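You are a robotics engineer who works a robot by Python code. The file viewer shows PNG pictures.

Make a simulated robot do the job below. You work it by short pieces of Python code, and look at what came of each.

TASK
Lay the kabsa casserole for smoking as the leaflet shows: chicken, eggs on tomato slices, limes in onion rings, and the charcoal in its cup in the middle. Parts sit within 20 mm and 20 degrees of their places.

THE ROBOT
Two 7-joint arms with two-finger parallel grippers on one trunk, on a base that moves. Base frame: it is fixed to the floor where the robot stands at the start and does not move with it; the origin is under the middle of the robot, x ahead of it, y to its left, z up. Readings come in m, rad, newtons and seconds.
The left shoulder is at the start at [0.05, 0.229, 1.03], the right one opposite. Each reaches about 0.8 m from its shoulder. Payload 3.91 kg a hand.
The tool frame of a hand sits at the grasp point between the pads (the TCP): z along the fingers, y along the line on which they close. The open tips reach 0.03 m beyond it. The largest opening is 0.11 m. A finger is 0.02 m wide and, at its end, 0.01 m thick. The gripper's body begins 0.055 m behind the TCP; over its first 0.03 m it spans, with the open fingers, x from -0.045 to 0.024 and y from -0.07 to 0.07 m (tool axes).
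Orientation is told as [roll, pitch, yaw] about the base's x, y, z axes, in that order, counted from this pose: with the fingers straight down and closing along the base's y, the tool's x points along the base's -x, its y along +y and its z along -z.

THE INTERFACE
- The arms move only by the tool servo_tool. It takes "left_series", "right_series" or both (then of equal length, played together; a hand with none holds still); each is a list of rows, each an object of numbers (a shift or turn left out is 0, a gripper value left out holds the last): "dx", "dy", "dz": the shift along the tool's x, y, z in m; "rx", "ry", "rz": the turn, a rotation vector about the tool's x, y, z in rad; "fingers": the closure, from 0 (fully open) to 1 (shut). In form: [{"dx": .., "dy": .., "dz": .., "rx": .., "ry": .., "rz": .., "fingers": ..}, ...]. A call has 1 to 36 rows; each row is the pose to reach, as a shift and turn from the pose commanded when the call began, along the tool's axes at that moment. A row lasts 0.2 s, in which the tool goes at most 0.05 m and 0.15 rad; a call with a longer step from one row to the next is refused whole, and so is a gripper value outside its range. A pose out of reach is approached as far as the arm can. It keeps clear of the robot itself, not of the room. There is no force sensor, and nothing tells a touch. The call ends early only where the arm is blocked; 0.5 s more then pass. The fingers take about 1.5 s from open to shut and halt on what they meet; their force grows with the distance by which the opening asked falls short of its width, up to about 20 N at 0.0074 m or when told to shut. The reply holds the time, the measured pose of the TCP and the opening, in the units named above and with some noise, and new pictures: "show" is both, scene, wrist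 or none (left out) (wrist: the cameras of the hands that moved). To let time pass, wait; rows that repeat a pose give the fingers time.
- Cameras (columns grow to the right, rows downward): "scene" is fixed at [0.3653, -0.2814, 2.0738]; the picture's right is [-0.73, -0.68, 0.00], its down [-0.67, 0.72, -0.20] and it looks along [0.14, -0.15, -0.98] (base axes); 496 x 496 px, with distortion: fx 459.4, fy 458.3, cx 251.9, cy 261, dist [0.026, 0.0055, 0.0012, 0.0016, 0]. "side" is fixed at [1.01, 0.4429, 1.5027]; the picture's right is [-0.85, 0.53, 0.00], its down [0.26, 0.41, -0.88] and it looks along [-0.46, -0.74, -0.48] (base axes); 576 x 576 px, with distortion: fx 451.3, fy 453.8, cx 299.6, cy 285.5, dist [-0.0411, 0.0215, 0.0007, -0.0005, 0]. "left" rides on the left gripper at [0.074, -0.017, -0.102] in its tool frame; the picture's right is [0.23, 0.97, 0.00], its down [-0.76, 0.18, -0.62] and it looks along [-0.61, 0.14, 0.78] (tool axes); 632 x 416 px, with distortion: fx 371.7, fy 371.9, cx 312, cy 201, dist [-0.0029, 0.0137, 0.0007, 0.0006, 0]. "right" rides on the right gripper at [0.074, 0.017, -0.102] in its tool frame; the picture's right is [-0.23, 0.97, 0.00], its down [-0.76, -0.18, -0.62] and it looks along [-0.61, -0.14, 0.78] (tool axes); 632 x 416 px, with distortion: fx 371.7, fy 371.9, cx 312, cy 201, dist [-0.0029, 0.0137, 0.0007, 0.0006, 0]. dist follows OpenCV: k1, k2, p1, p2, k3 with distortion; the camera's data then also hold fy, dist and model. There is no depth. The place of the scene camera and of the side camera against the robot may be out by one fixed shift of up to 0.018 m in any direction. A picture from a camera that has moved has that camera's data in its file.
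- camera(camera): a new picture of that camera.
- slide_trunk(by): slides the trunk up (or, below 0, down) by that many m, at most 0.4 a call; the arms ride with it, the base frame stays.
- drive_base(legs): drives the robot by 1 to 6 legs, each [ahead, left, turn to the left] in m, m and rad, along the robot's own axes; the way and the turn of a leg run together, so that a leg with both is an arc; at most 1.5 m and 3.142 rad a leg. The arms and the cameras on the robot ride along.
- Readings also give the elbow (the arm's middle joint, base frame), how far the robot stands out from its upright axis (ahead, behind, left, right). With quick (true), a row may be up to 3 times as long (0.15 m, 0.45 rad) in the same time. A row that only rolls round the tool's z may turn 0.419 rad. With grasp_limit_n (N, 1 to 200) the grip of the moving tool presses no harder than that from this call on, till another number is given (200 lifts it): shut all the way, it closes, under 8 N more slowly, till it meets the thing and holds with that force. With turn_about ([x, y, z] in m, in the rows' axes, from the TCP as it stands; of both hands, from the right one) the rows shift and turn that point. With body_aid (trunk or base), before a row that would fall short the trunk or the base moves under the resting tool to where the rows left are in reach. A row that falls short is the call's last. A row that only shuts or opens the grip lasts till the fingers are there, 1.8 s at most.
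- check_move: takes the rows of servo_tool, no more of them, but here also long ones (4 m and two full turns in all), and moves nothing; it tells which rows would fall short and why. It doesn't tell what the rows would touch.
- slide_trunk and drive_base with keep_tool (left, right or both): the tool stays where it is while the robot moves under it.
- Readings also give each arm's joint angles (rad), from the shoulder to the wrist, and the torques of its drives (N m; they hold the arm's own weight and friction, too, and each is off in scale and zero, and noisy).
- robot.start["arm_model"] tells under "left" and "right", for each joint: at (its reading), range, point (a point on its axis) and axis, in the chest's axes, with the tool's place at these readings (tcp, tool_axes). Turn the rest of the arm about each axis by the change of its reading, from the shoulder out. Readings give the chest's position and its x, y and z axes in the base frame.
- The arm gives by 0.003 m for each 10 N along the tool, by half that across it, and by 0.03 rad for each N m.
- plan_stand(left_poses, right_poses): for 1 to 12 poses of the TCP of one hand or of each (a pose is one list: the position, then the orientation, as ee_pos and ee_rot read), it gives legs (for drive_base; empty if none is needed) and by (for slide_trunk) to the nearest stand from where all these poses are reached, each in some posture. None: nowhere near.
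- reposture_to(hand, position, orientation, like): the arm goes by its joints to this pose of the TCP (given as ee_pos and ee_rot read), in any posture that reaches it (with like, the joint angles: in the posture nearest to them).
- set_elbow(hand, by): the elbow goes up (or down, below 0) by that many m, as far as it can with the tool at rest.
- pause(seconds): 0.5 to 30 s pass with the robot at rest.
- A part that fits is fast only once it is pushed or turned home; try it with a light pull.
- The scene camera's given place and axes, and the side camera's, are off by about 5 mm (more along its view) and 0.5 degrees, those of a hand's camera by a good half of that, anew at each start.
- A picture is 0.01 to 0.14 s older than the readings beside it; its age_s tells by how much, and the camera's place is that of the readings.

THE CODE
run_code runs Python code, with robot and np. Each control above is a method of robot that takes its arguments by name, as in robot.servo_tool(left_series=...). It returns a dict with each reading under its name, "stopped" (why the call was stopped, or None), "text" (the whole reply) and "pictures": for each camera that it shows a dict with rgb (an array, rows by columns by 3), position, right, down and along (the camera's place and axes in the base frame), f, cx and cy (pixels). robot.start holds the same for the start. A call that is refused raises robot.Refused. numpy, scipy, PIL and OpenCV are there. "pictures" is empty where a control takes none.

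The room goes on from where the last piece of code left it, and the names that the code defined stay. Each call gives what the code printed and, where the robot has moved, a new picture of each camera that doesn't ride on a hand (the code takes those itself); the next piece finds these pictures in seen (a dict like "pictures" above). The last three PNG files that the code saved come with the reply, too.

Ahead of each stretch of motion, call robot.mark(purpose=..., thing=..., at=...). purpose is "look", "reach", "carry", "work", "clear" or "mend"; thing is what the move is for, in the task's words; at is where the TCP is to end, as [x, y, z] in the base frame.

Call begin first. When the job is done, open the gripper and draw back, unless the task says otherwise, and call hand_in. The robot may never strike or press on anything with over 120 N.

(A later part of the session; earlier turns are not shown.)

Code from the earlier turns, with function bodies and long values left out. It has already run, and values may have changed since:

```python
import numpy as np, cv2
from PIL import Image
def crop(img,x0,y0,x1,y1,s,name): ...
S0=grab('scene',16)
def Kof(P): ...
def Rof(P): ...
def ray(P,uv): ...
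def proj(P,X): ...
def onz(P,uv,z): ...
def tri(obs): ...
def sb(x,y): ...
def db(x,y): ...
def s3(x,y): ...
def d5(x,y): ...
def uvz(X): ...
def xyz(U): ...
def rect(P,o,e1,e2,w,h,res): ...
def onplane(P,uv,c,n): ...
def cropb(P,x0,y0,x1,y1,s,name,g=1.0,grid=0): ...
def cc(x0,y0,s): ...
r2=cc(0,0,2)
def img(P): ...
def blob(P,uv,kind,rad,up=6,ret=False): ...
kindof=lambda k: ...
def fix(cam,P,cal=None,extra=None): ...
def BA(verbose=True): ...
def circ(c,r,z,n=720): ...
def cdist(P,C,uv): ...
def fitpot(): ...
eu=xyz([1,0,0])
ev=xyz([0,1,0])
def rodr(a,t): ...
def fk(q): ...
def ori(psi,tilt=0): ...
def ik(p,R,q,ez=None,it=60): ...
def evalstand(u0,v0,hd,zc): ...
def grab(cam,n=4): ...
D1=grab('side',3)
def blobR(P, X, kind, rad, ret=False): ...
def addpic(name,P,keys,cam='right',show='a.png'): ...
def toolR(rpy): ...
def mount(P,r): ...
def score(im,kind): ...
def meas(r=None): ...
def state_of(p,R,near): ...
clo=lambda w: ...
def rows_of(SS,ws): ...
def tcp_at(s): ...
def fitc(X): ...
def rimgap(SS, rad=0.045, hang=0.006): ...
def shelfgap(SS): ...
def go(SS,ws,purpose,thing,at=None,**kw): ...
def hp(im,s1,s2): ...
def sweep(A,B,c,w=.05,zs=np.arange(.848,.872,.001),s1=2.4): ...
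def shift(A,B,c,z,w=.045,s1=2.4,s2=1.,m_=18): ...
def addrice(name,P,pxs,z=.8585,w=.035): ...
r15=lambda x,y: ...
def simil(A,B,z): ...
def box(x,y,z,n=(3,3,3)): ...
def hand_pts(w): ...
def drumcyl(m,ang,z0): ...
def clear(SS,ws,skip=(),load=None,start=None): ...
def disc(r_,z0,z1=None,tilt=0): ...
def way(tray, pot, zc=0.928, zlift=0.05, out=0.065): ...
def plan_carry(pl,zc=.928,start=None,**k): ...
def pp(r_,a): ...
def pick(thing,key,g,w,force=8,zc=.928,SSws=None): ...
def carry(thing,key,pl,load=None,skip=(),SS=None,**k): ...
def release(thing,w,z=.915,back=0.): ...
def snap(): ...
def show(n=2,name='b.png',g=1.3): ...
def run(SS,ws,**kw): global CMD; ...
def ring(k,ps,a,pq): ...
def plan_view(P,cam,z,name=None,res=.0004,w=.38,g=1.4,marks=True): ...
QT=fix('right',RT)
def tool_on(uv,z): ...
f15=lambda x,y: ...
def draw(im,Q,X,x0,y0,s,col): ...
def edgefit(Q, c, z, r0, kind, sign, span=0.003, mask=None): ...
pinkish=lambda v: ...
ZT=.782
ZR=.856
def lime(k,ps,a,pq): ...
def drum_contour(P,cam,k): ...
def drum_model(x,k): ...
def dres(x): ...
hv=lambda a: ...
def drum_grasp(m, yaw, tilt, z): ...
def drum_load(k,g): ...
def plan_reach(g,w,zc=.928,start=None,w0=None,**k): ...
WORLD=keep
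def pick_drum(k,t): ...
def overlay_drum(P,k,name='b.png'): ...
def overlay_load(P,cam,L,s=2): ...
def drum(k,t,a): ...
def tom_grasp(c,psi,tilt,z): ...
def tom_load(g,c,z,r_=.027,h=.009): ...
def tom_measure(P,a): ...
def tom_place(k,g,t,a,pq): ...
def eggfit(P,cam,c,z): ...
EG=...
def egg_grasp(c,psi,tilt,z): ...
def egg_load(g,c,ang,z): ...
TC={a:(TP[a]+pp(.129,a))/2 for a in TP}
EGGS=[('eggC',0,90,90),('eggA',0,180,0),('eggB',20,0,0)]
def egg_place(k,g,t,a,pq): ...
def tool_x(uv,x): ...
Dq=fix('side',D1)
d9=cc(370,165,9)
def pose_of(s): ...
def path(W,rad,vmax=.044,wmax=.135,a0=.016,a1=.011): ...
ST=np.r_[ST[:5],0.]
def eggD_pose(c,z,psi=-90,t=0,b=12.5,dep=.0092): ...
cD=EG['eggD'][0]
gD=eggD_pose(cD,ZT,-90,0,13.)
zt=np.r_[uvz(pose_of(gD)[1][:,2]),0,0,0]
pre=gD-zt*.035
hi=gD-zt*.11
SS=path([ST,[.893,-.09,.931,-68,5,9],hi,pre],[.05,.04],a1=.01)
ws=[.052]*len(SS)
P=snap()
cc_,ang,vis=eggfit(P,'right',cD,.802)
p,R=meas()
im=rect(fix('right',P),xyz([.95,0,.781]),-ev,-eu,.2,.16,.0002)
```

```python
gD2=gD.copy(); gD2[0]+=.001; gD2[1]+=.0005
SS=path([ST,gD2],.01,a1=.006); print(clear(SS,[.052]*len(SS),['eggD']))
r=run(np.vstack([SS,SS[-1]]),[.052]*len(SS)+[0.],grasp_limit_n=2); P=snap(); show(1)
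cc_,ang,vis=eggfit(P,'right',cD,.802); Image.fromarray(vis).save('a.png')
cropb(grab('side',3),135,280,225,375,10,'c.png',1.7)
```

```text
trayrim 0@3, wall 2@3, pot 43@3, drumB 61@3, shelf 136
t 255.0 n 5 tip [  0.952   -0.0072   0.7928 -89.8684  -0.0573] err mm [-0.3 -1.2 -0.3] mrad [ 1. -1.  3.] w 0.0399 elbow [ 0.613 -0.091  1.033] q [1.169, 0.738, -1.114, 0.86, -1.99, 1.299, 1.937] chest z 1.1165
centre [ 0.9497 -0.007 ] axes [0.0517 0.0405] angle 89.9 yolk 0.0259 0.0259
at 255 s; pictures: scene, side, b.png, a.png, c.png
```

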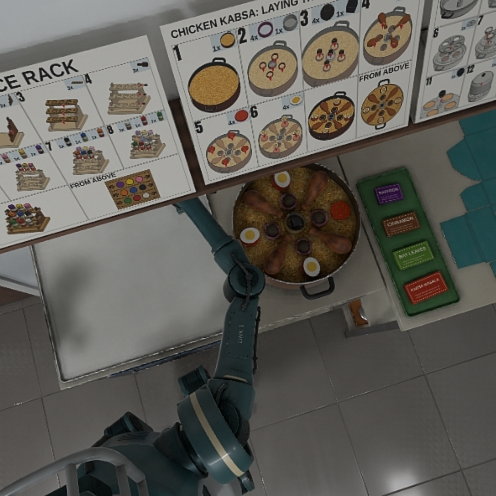

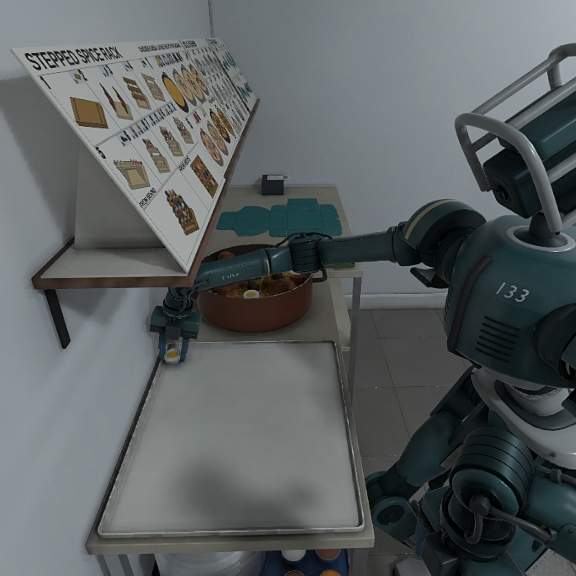

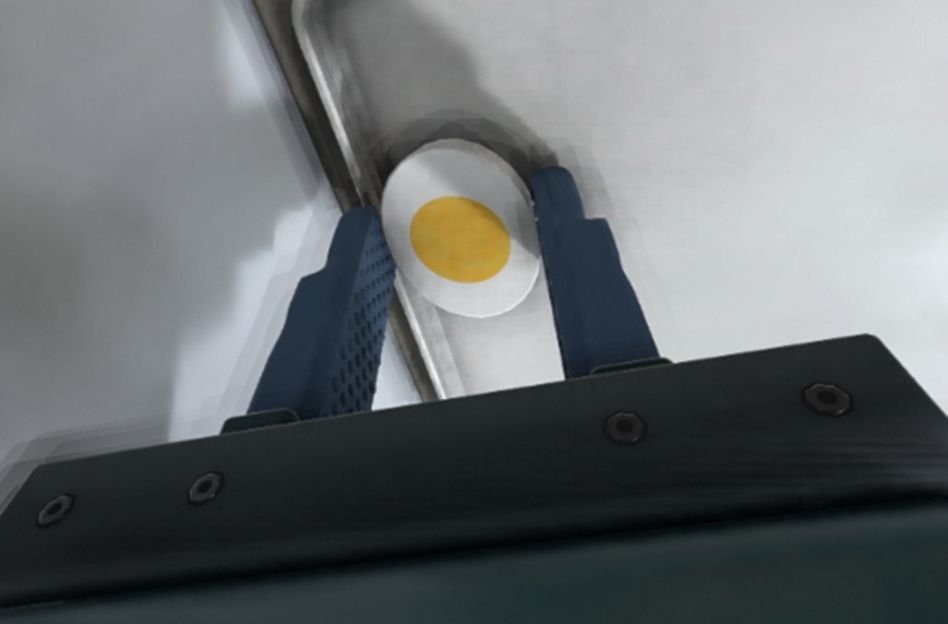

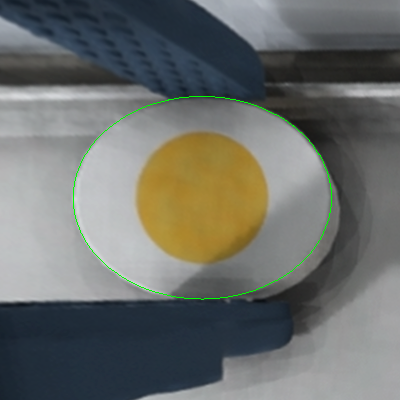

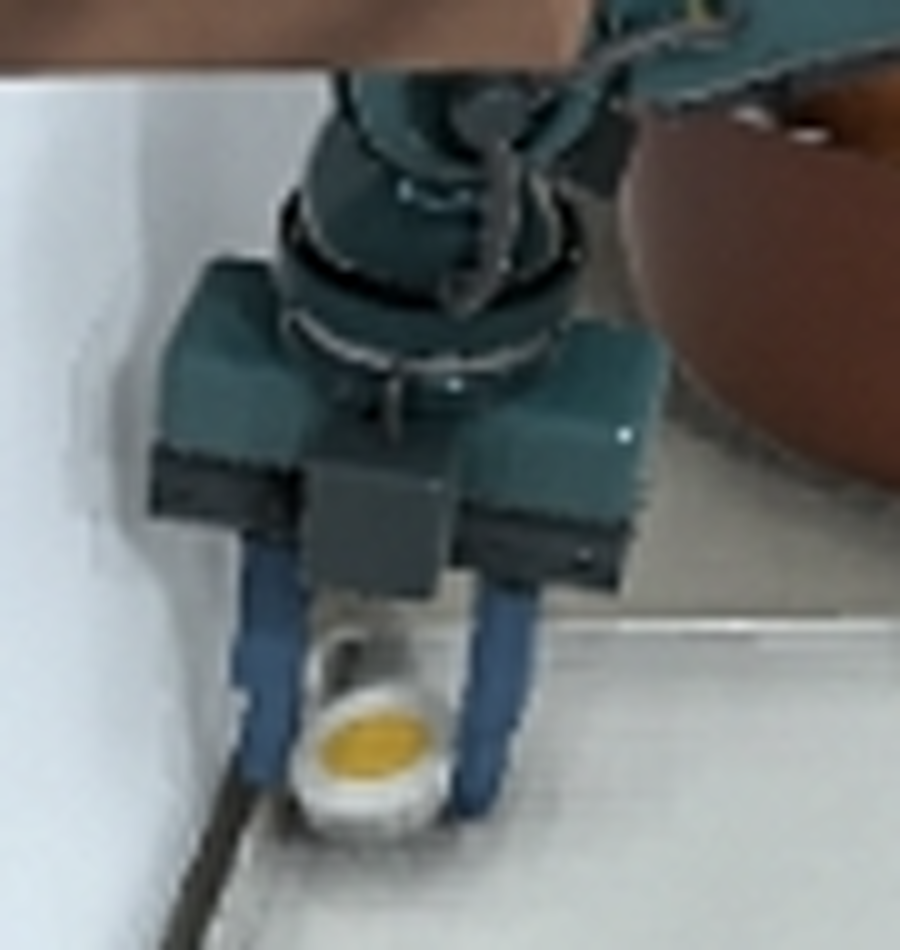

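```python
plD=eggD_pose(TC[-90],ZR+.0095,-90,0,13.); ov=plD-zt*((.937-plD[2])/-zt[2]); up=ST-zt*.14
SS=path([ST,up,ov,plD],[.06,.035],a1=.006); LD=egg_load(ST,cc_,-90,ZT)
print(len(SS),up,ov)
r=carry('egg half','eggD',plD,LD,['tomC'],SS=SS); P=snap(); show(1)
cc2,ang,vis=eggfit(P,'right',TC[-90],ZR+.0297); Image.fromarray(vis).save('a.png'); print((cc2-pp(.129,-90))*1000)
```

```text
19 [  0.9208  -0.0061   0.9294 -90.       0.      13.    ] [  0.7501  -0.4107   0.937  -90.       0.      13.    ]
carry clear: trayrim 2@0, wall 4@0, pot 14@16, drumB 15@7, shelf 22
t 259.2 n 19 tip [  0.7641  -0.4113   0.877  -89.8685  -0.0573] err mm [-0.1 -0.7  0.4] mrad [ 1. -3.  3.] w 0.0399 elbow [ 0.456 -0.262  1.115] q [0.99, 1.557, -1.101, 0.812, -1.393, 1.279, 1.089] chest z 1.1206
centre [ 0.7611 -0.4104] axes [0.0519 0.041 ] angle -89.6 yolk 0.026 0.0262
[-0.4387  0.7099]
at 259 s; pictures: scene, side, b.png, a.png
```

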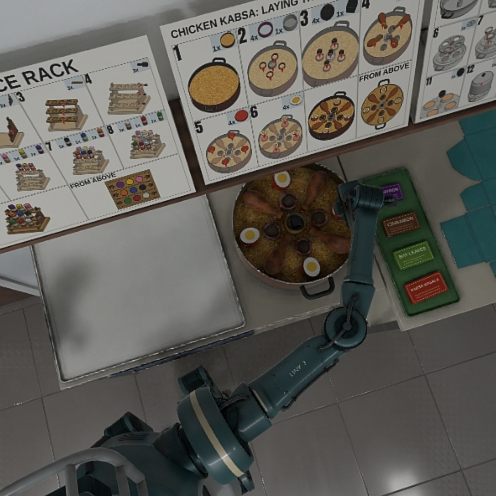

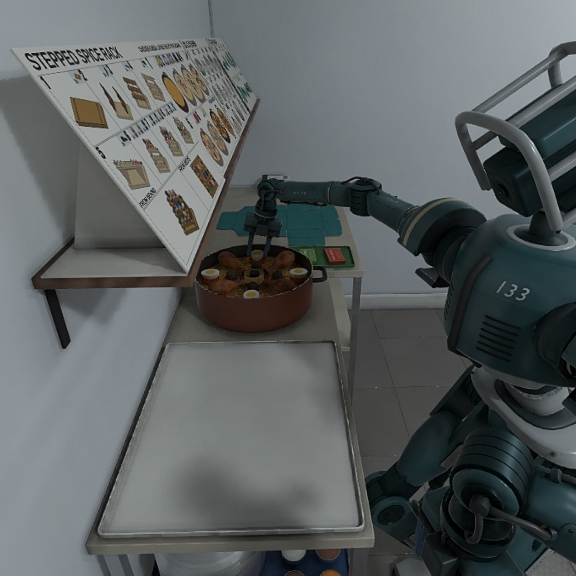

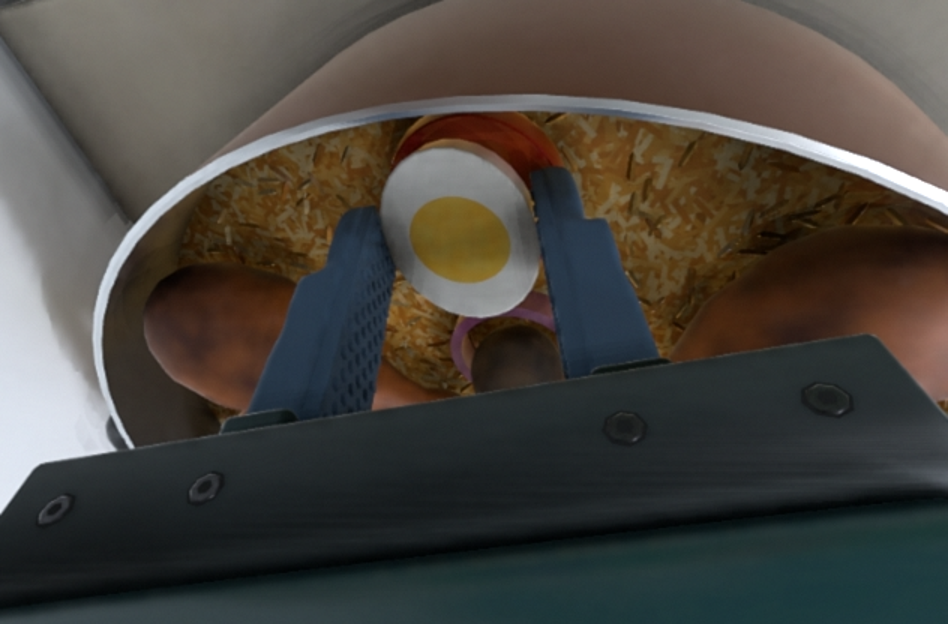

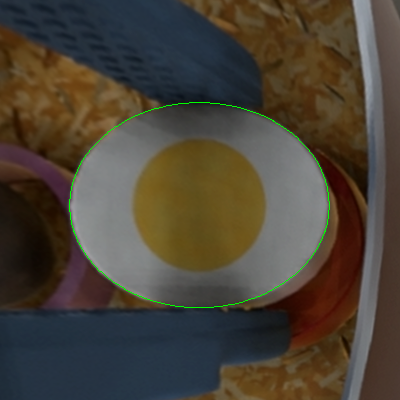

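```python
up=ST-zt*.08; end=np.array([.60,.21,.965,-15,0,0.])
SS=np.vstack([ST,path([ST,up,end],.035,a1=.012)]); n=len(SS)
ws=list(np.interp(np.arange(n),[0,6,n-4],[.057,.057,.11])); WORLD['eggD']=[(*TC[-90],.0265,ZR+.031)]
print(n,clear(SS,ws,['eggD','tomC']))
r=go(SS,ws,'clear','egg half'); print(r['text'])
S4=grab('scene',12); D4=grab('side',12)
plan_view(S4,'scene',ZR+.022,'a.png',w=.46,g=1.6)
cropb(D4,185,230,335,340,9,'b.png',1.8)
d=np.abs(S4['f32']-S0['f32']).mean(2); Image.fromarray(np.hstack([S4['rgb'],np.repeat(np.clip(d*4,0,255).astype(np.uint8)[...,None],3,2)])).resize((1488,744)).save('c.png')
for a in(0,90,180,-90):
    cc_,ang,vis=eggfit(S4,'scene',pp(.129,a),ZR+.0297); print(a,((cc_-pp(.129,a))*1000).round(1))
```

```text
21 pot 22@0, drumD 24@1, drumA 33@0, ringC 34@0, shelf 56
t 264.3 n 21 tip [  0.6014   0.2091   0.966  -15.1985   0.1146] err mm [ 1.3 -1.   1. ] mrad [ 1. -2. -3.] w 0.1099 elbow [ 0.63  -0.081  1.12 ] q [1.569, 0.724, -1.323, 2.169, -1.433, 1.773, 2.016] chest z 1.1182
clock: 264.3
left_ee_pos: [0.7237, 0.2967, 0.963]
left_ee_rot: [-0.001, 0.0, -0.241]
left_width: 0.1097
left_joint angles: [1.208, 1.293, -1.044, 2.224, 1.6, -1.77, 0.908]
left_joint torques: [8.85, 2.71, 5.34, -0.47, 0.01, -0.06, 0.06]
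left_elbow: [0.5854, 0.5568, 1.0923]
right_ee_pos: [0.6242, -0.1251, 0.996]
right_ee_rot: [-0.002, 0.002, 2.344]
right_width: 0.1099
right_joint angles: [1.569, 0.724, -1.323, 2.169, -1.433, 1.773, 2.016]
right_joint torques: [10.28, -0.23, 6.18, -2.16, -0.13, 0.13, -0.15]
right_elbow: [0.5018, -0.39, 1.1205]
right joints allow a turn about the tool's z of: [1.047, -4.887]
trunk travel left (down, up): [-0.337, 0.166]
robot x, y, heading: [0.3165, 0.0845, -0.242]
stands out: [0.426, 0.295, 0.59, 0.484]
chest position: [0.3175, 0.0851, 1.1182]
chest axes: [[0.971, -0.2389, -0.0002], [0.2389, 0.971, -0.0001], [0.0002, 0.0, 1.0]]
centre [ 0.8903 -0.2842] axes [0.0548 0.0419] angle -3.8 yolk 0.0251 0.0255
0 [-0.2 -2.1]
centre [ 0.761  -0.1529] axes [0.0529 0.0412] angle 87.0 yolk 0.0251 0.0253
90 [-0.5  0.2]
centre [ 0.6318 -0.2837] axes [0.0522 0.0423] angle 1.6 yolk 0.0251 0.0255
180 [-0.7 -1.5]
centre [ 0.7613 -0.4119] axes [0.0522 0.0417] angle 87.8 yolk 0.0253 0.0258
-90 [-0.2 -0.8]
at 264 s; pictures: scene, side, a.png, b.png, c.png
```

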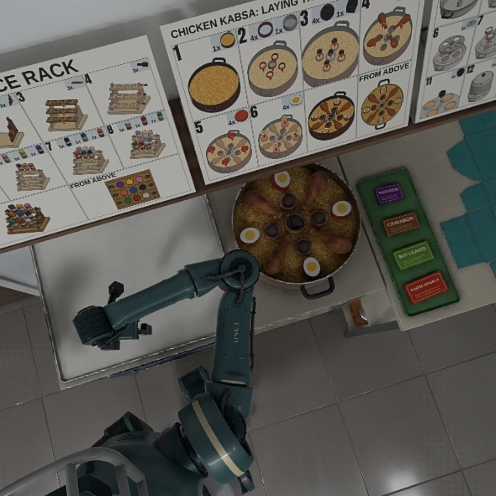

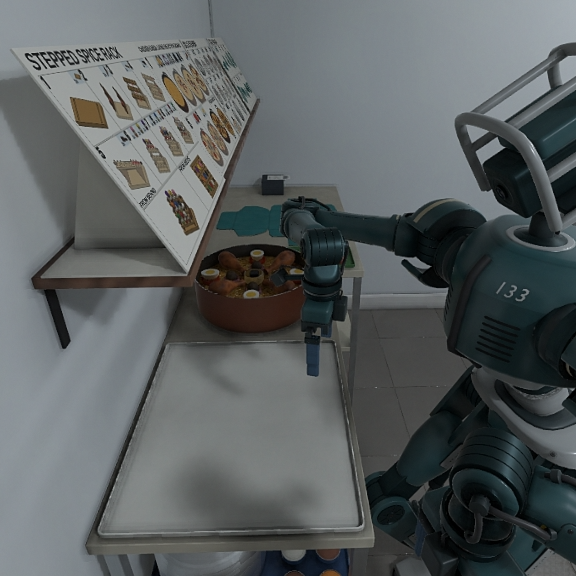

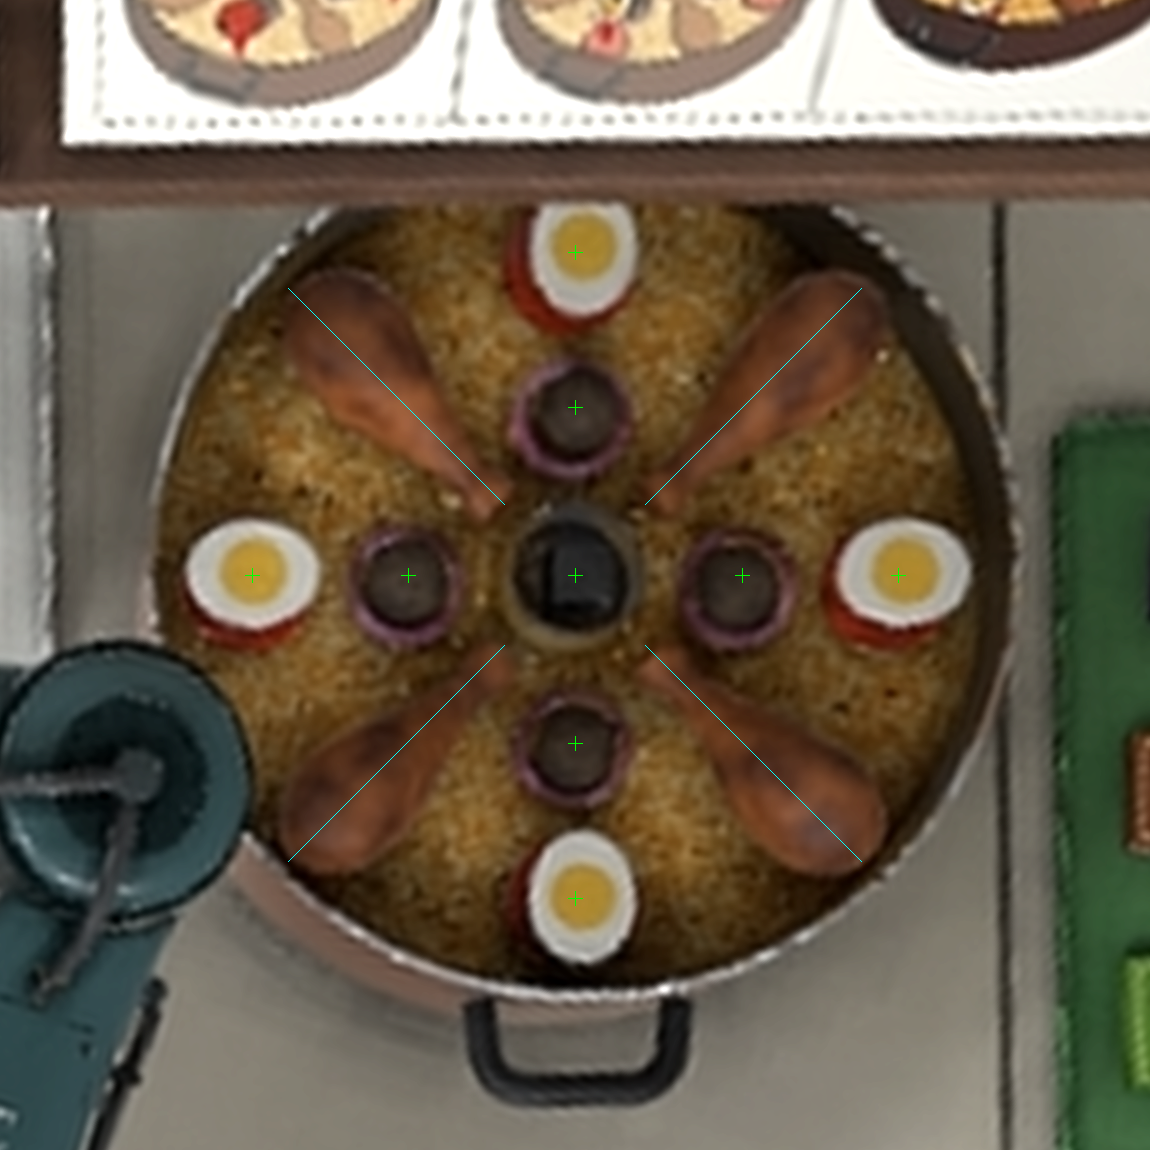

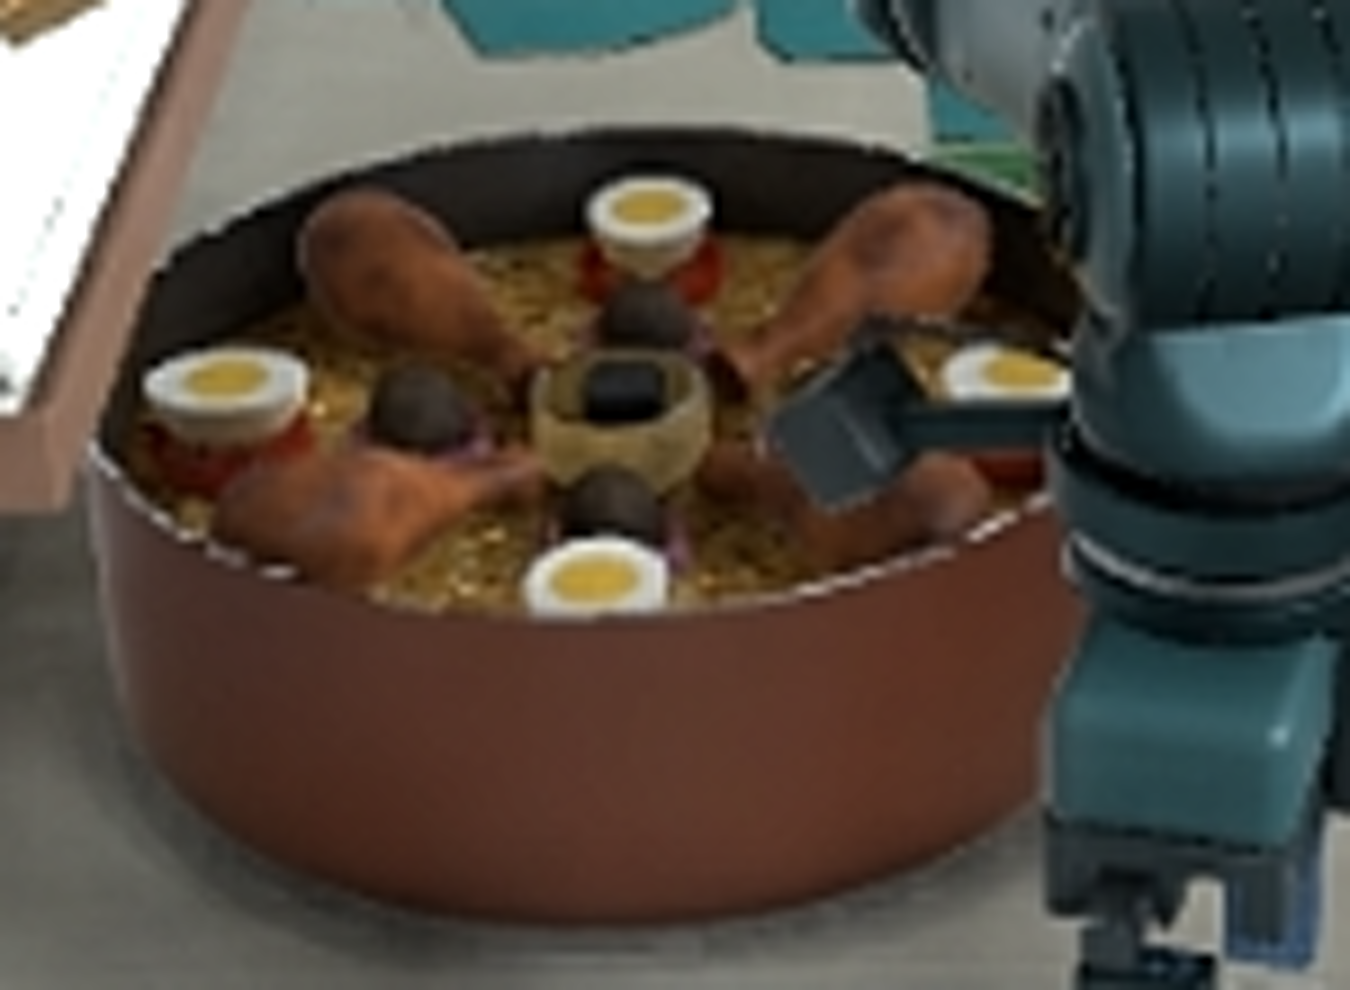

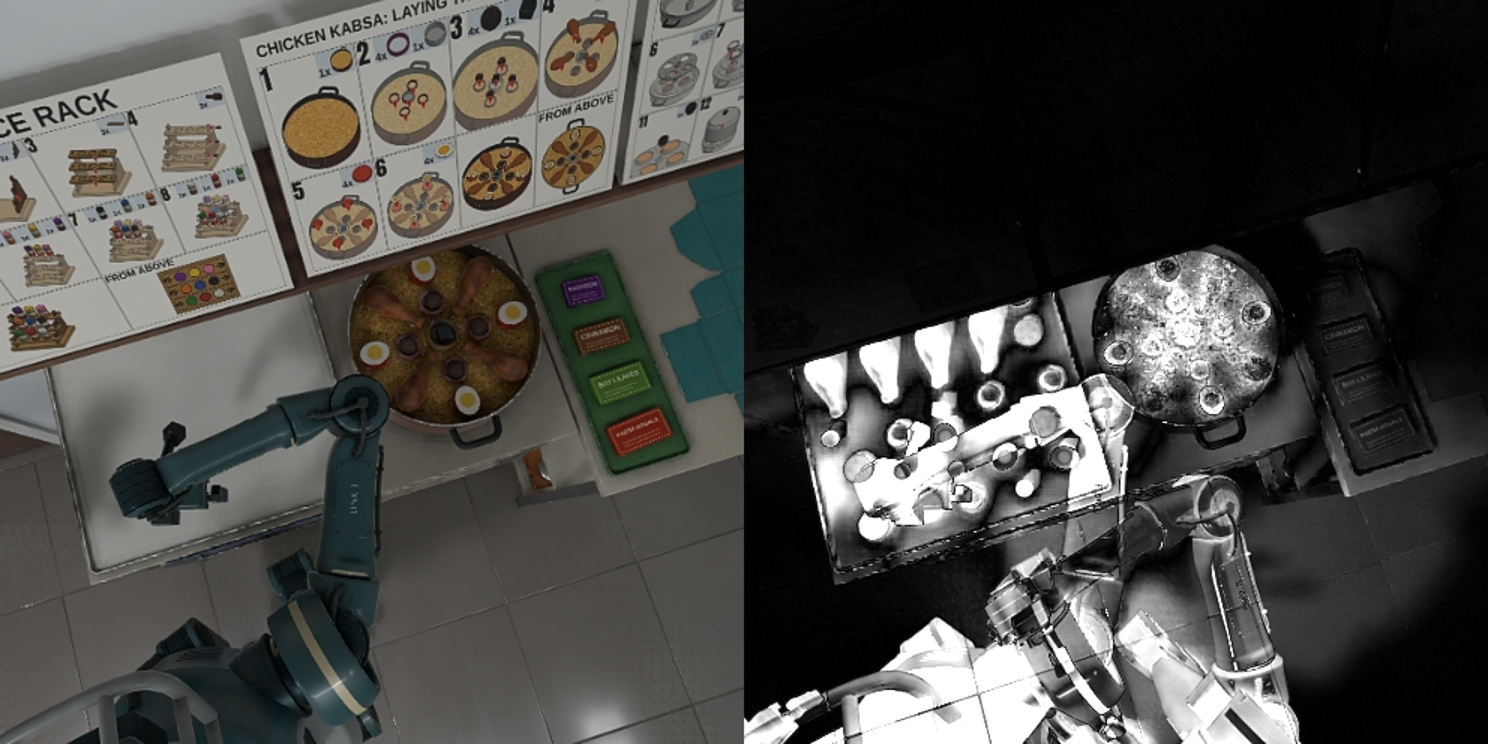

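Request:
hand_in()

```text
Handed in.
```

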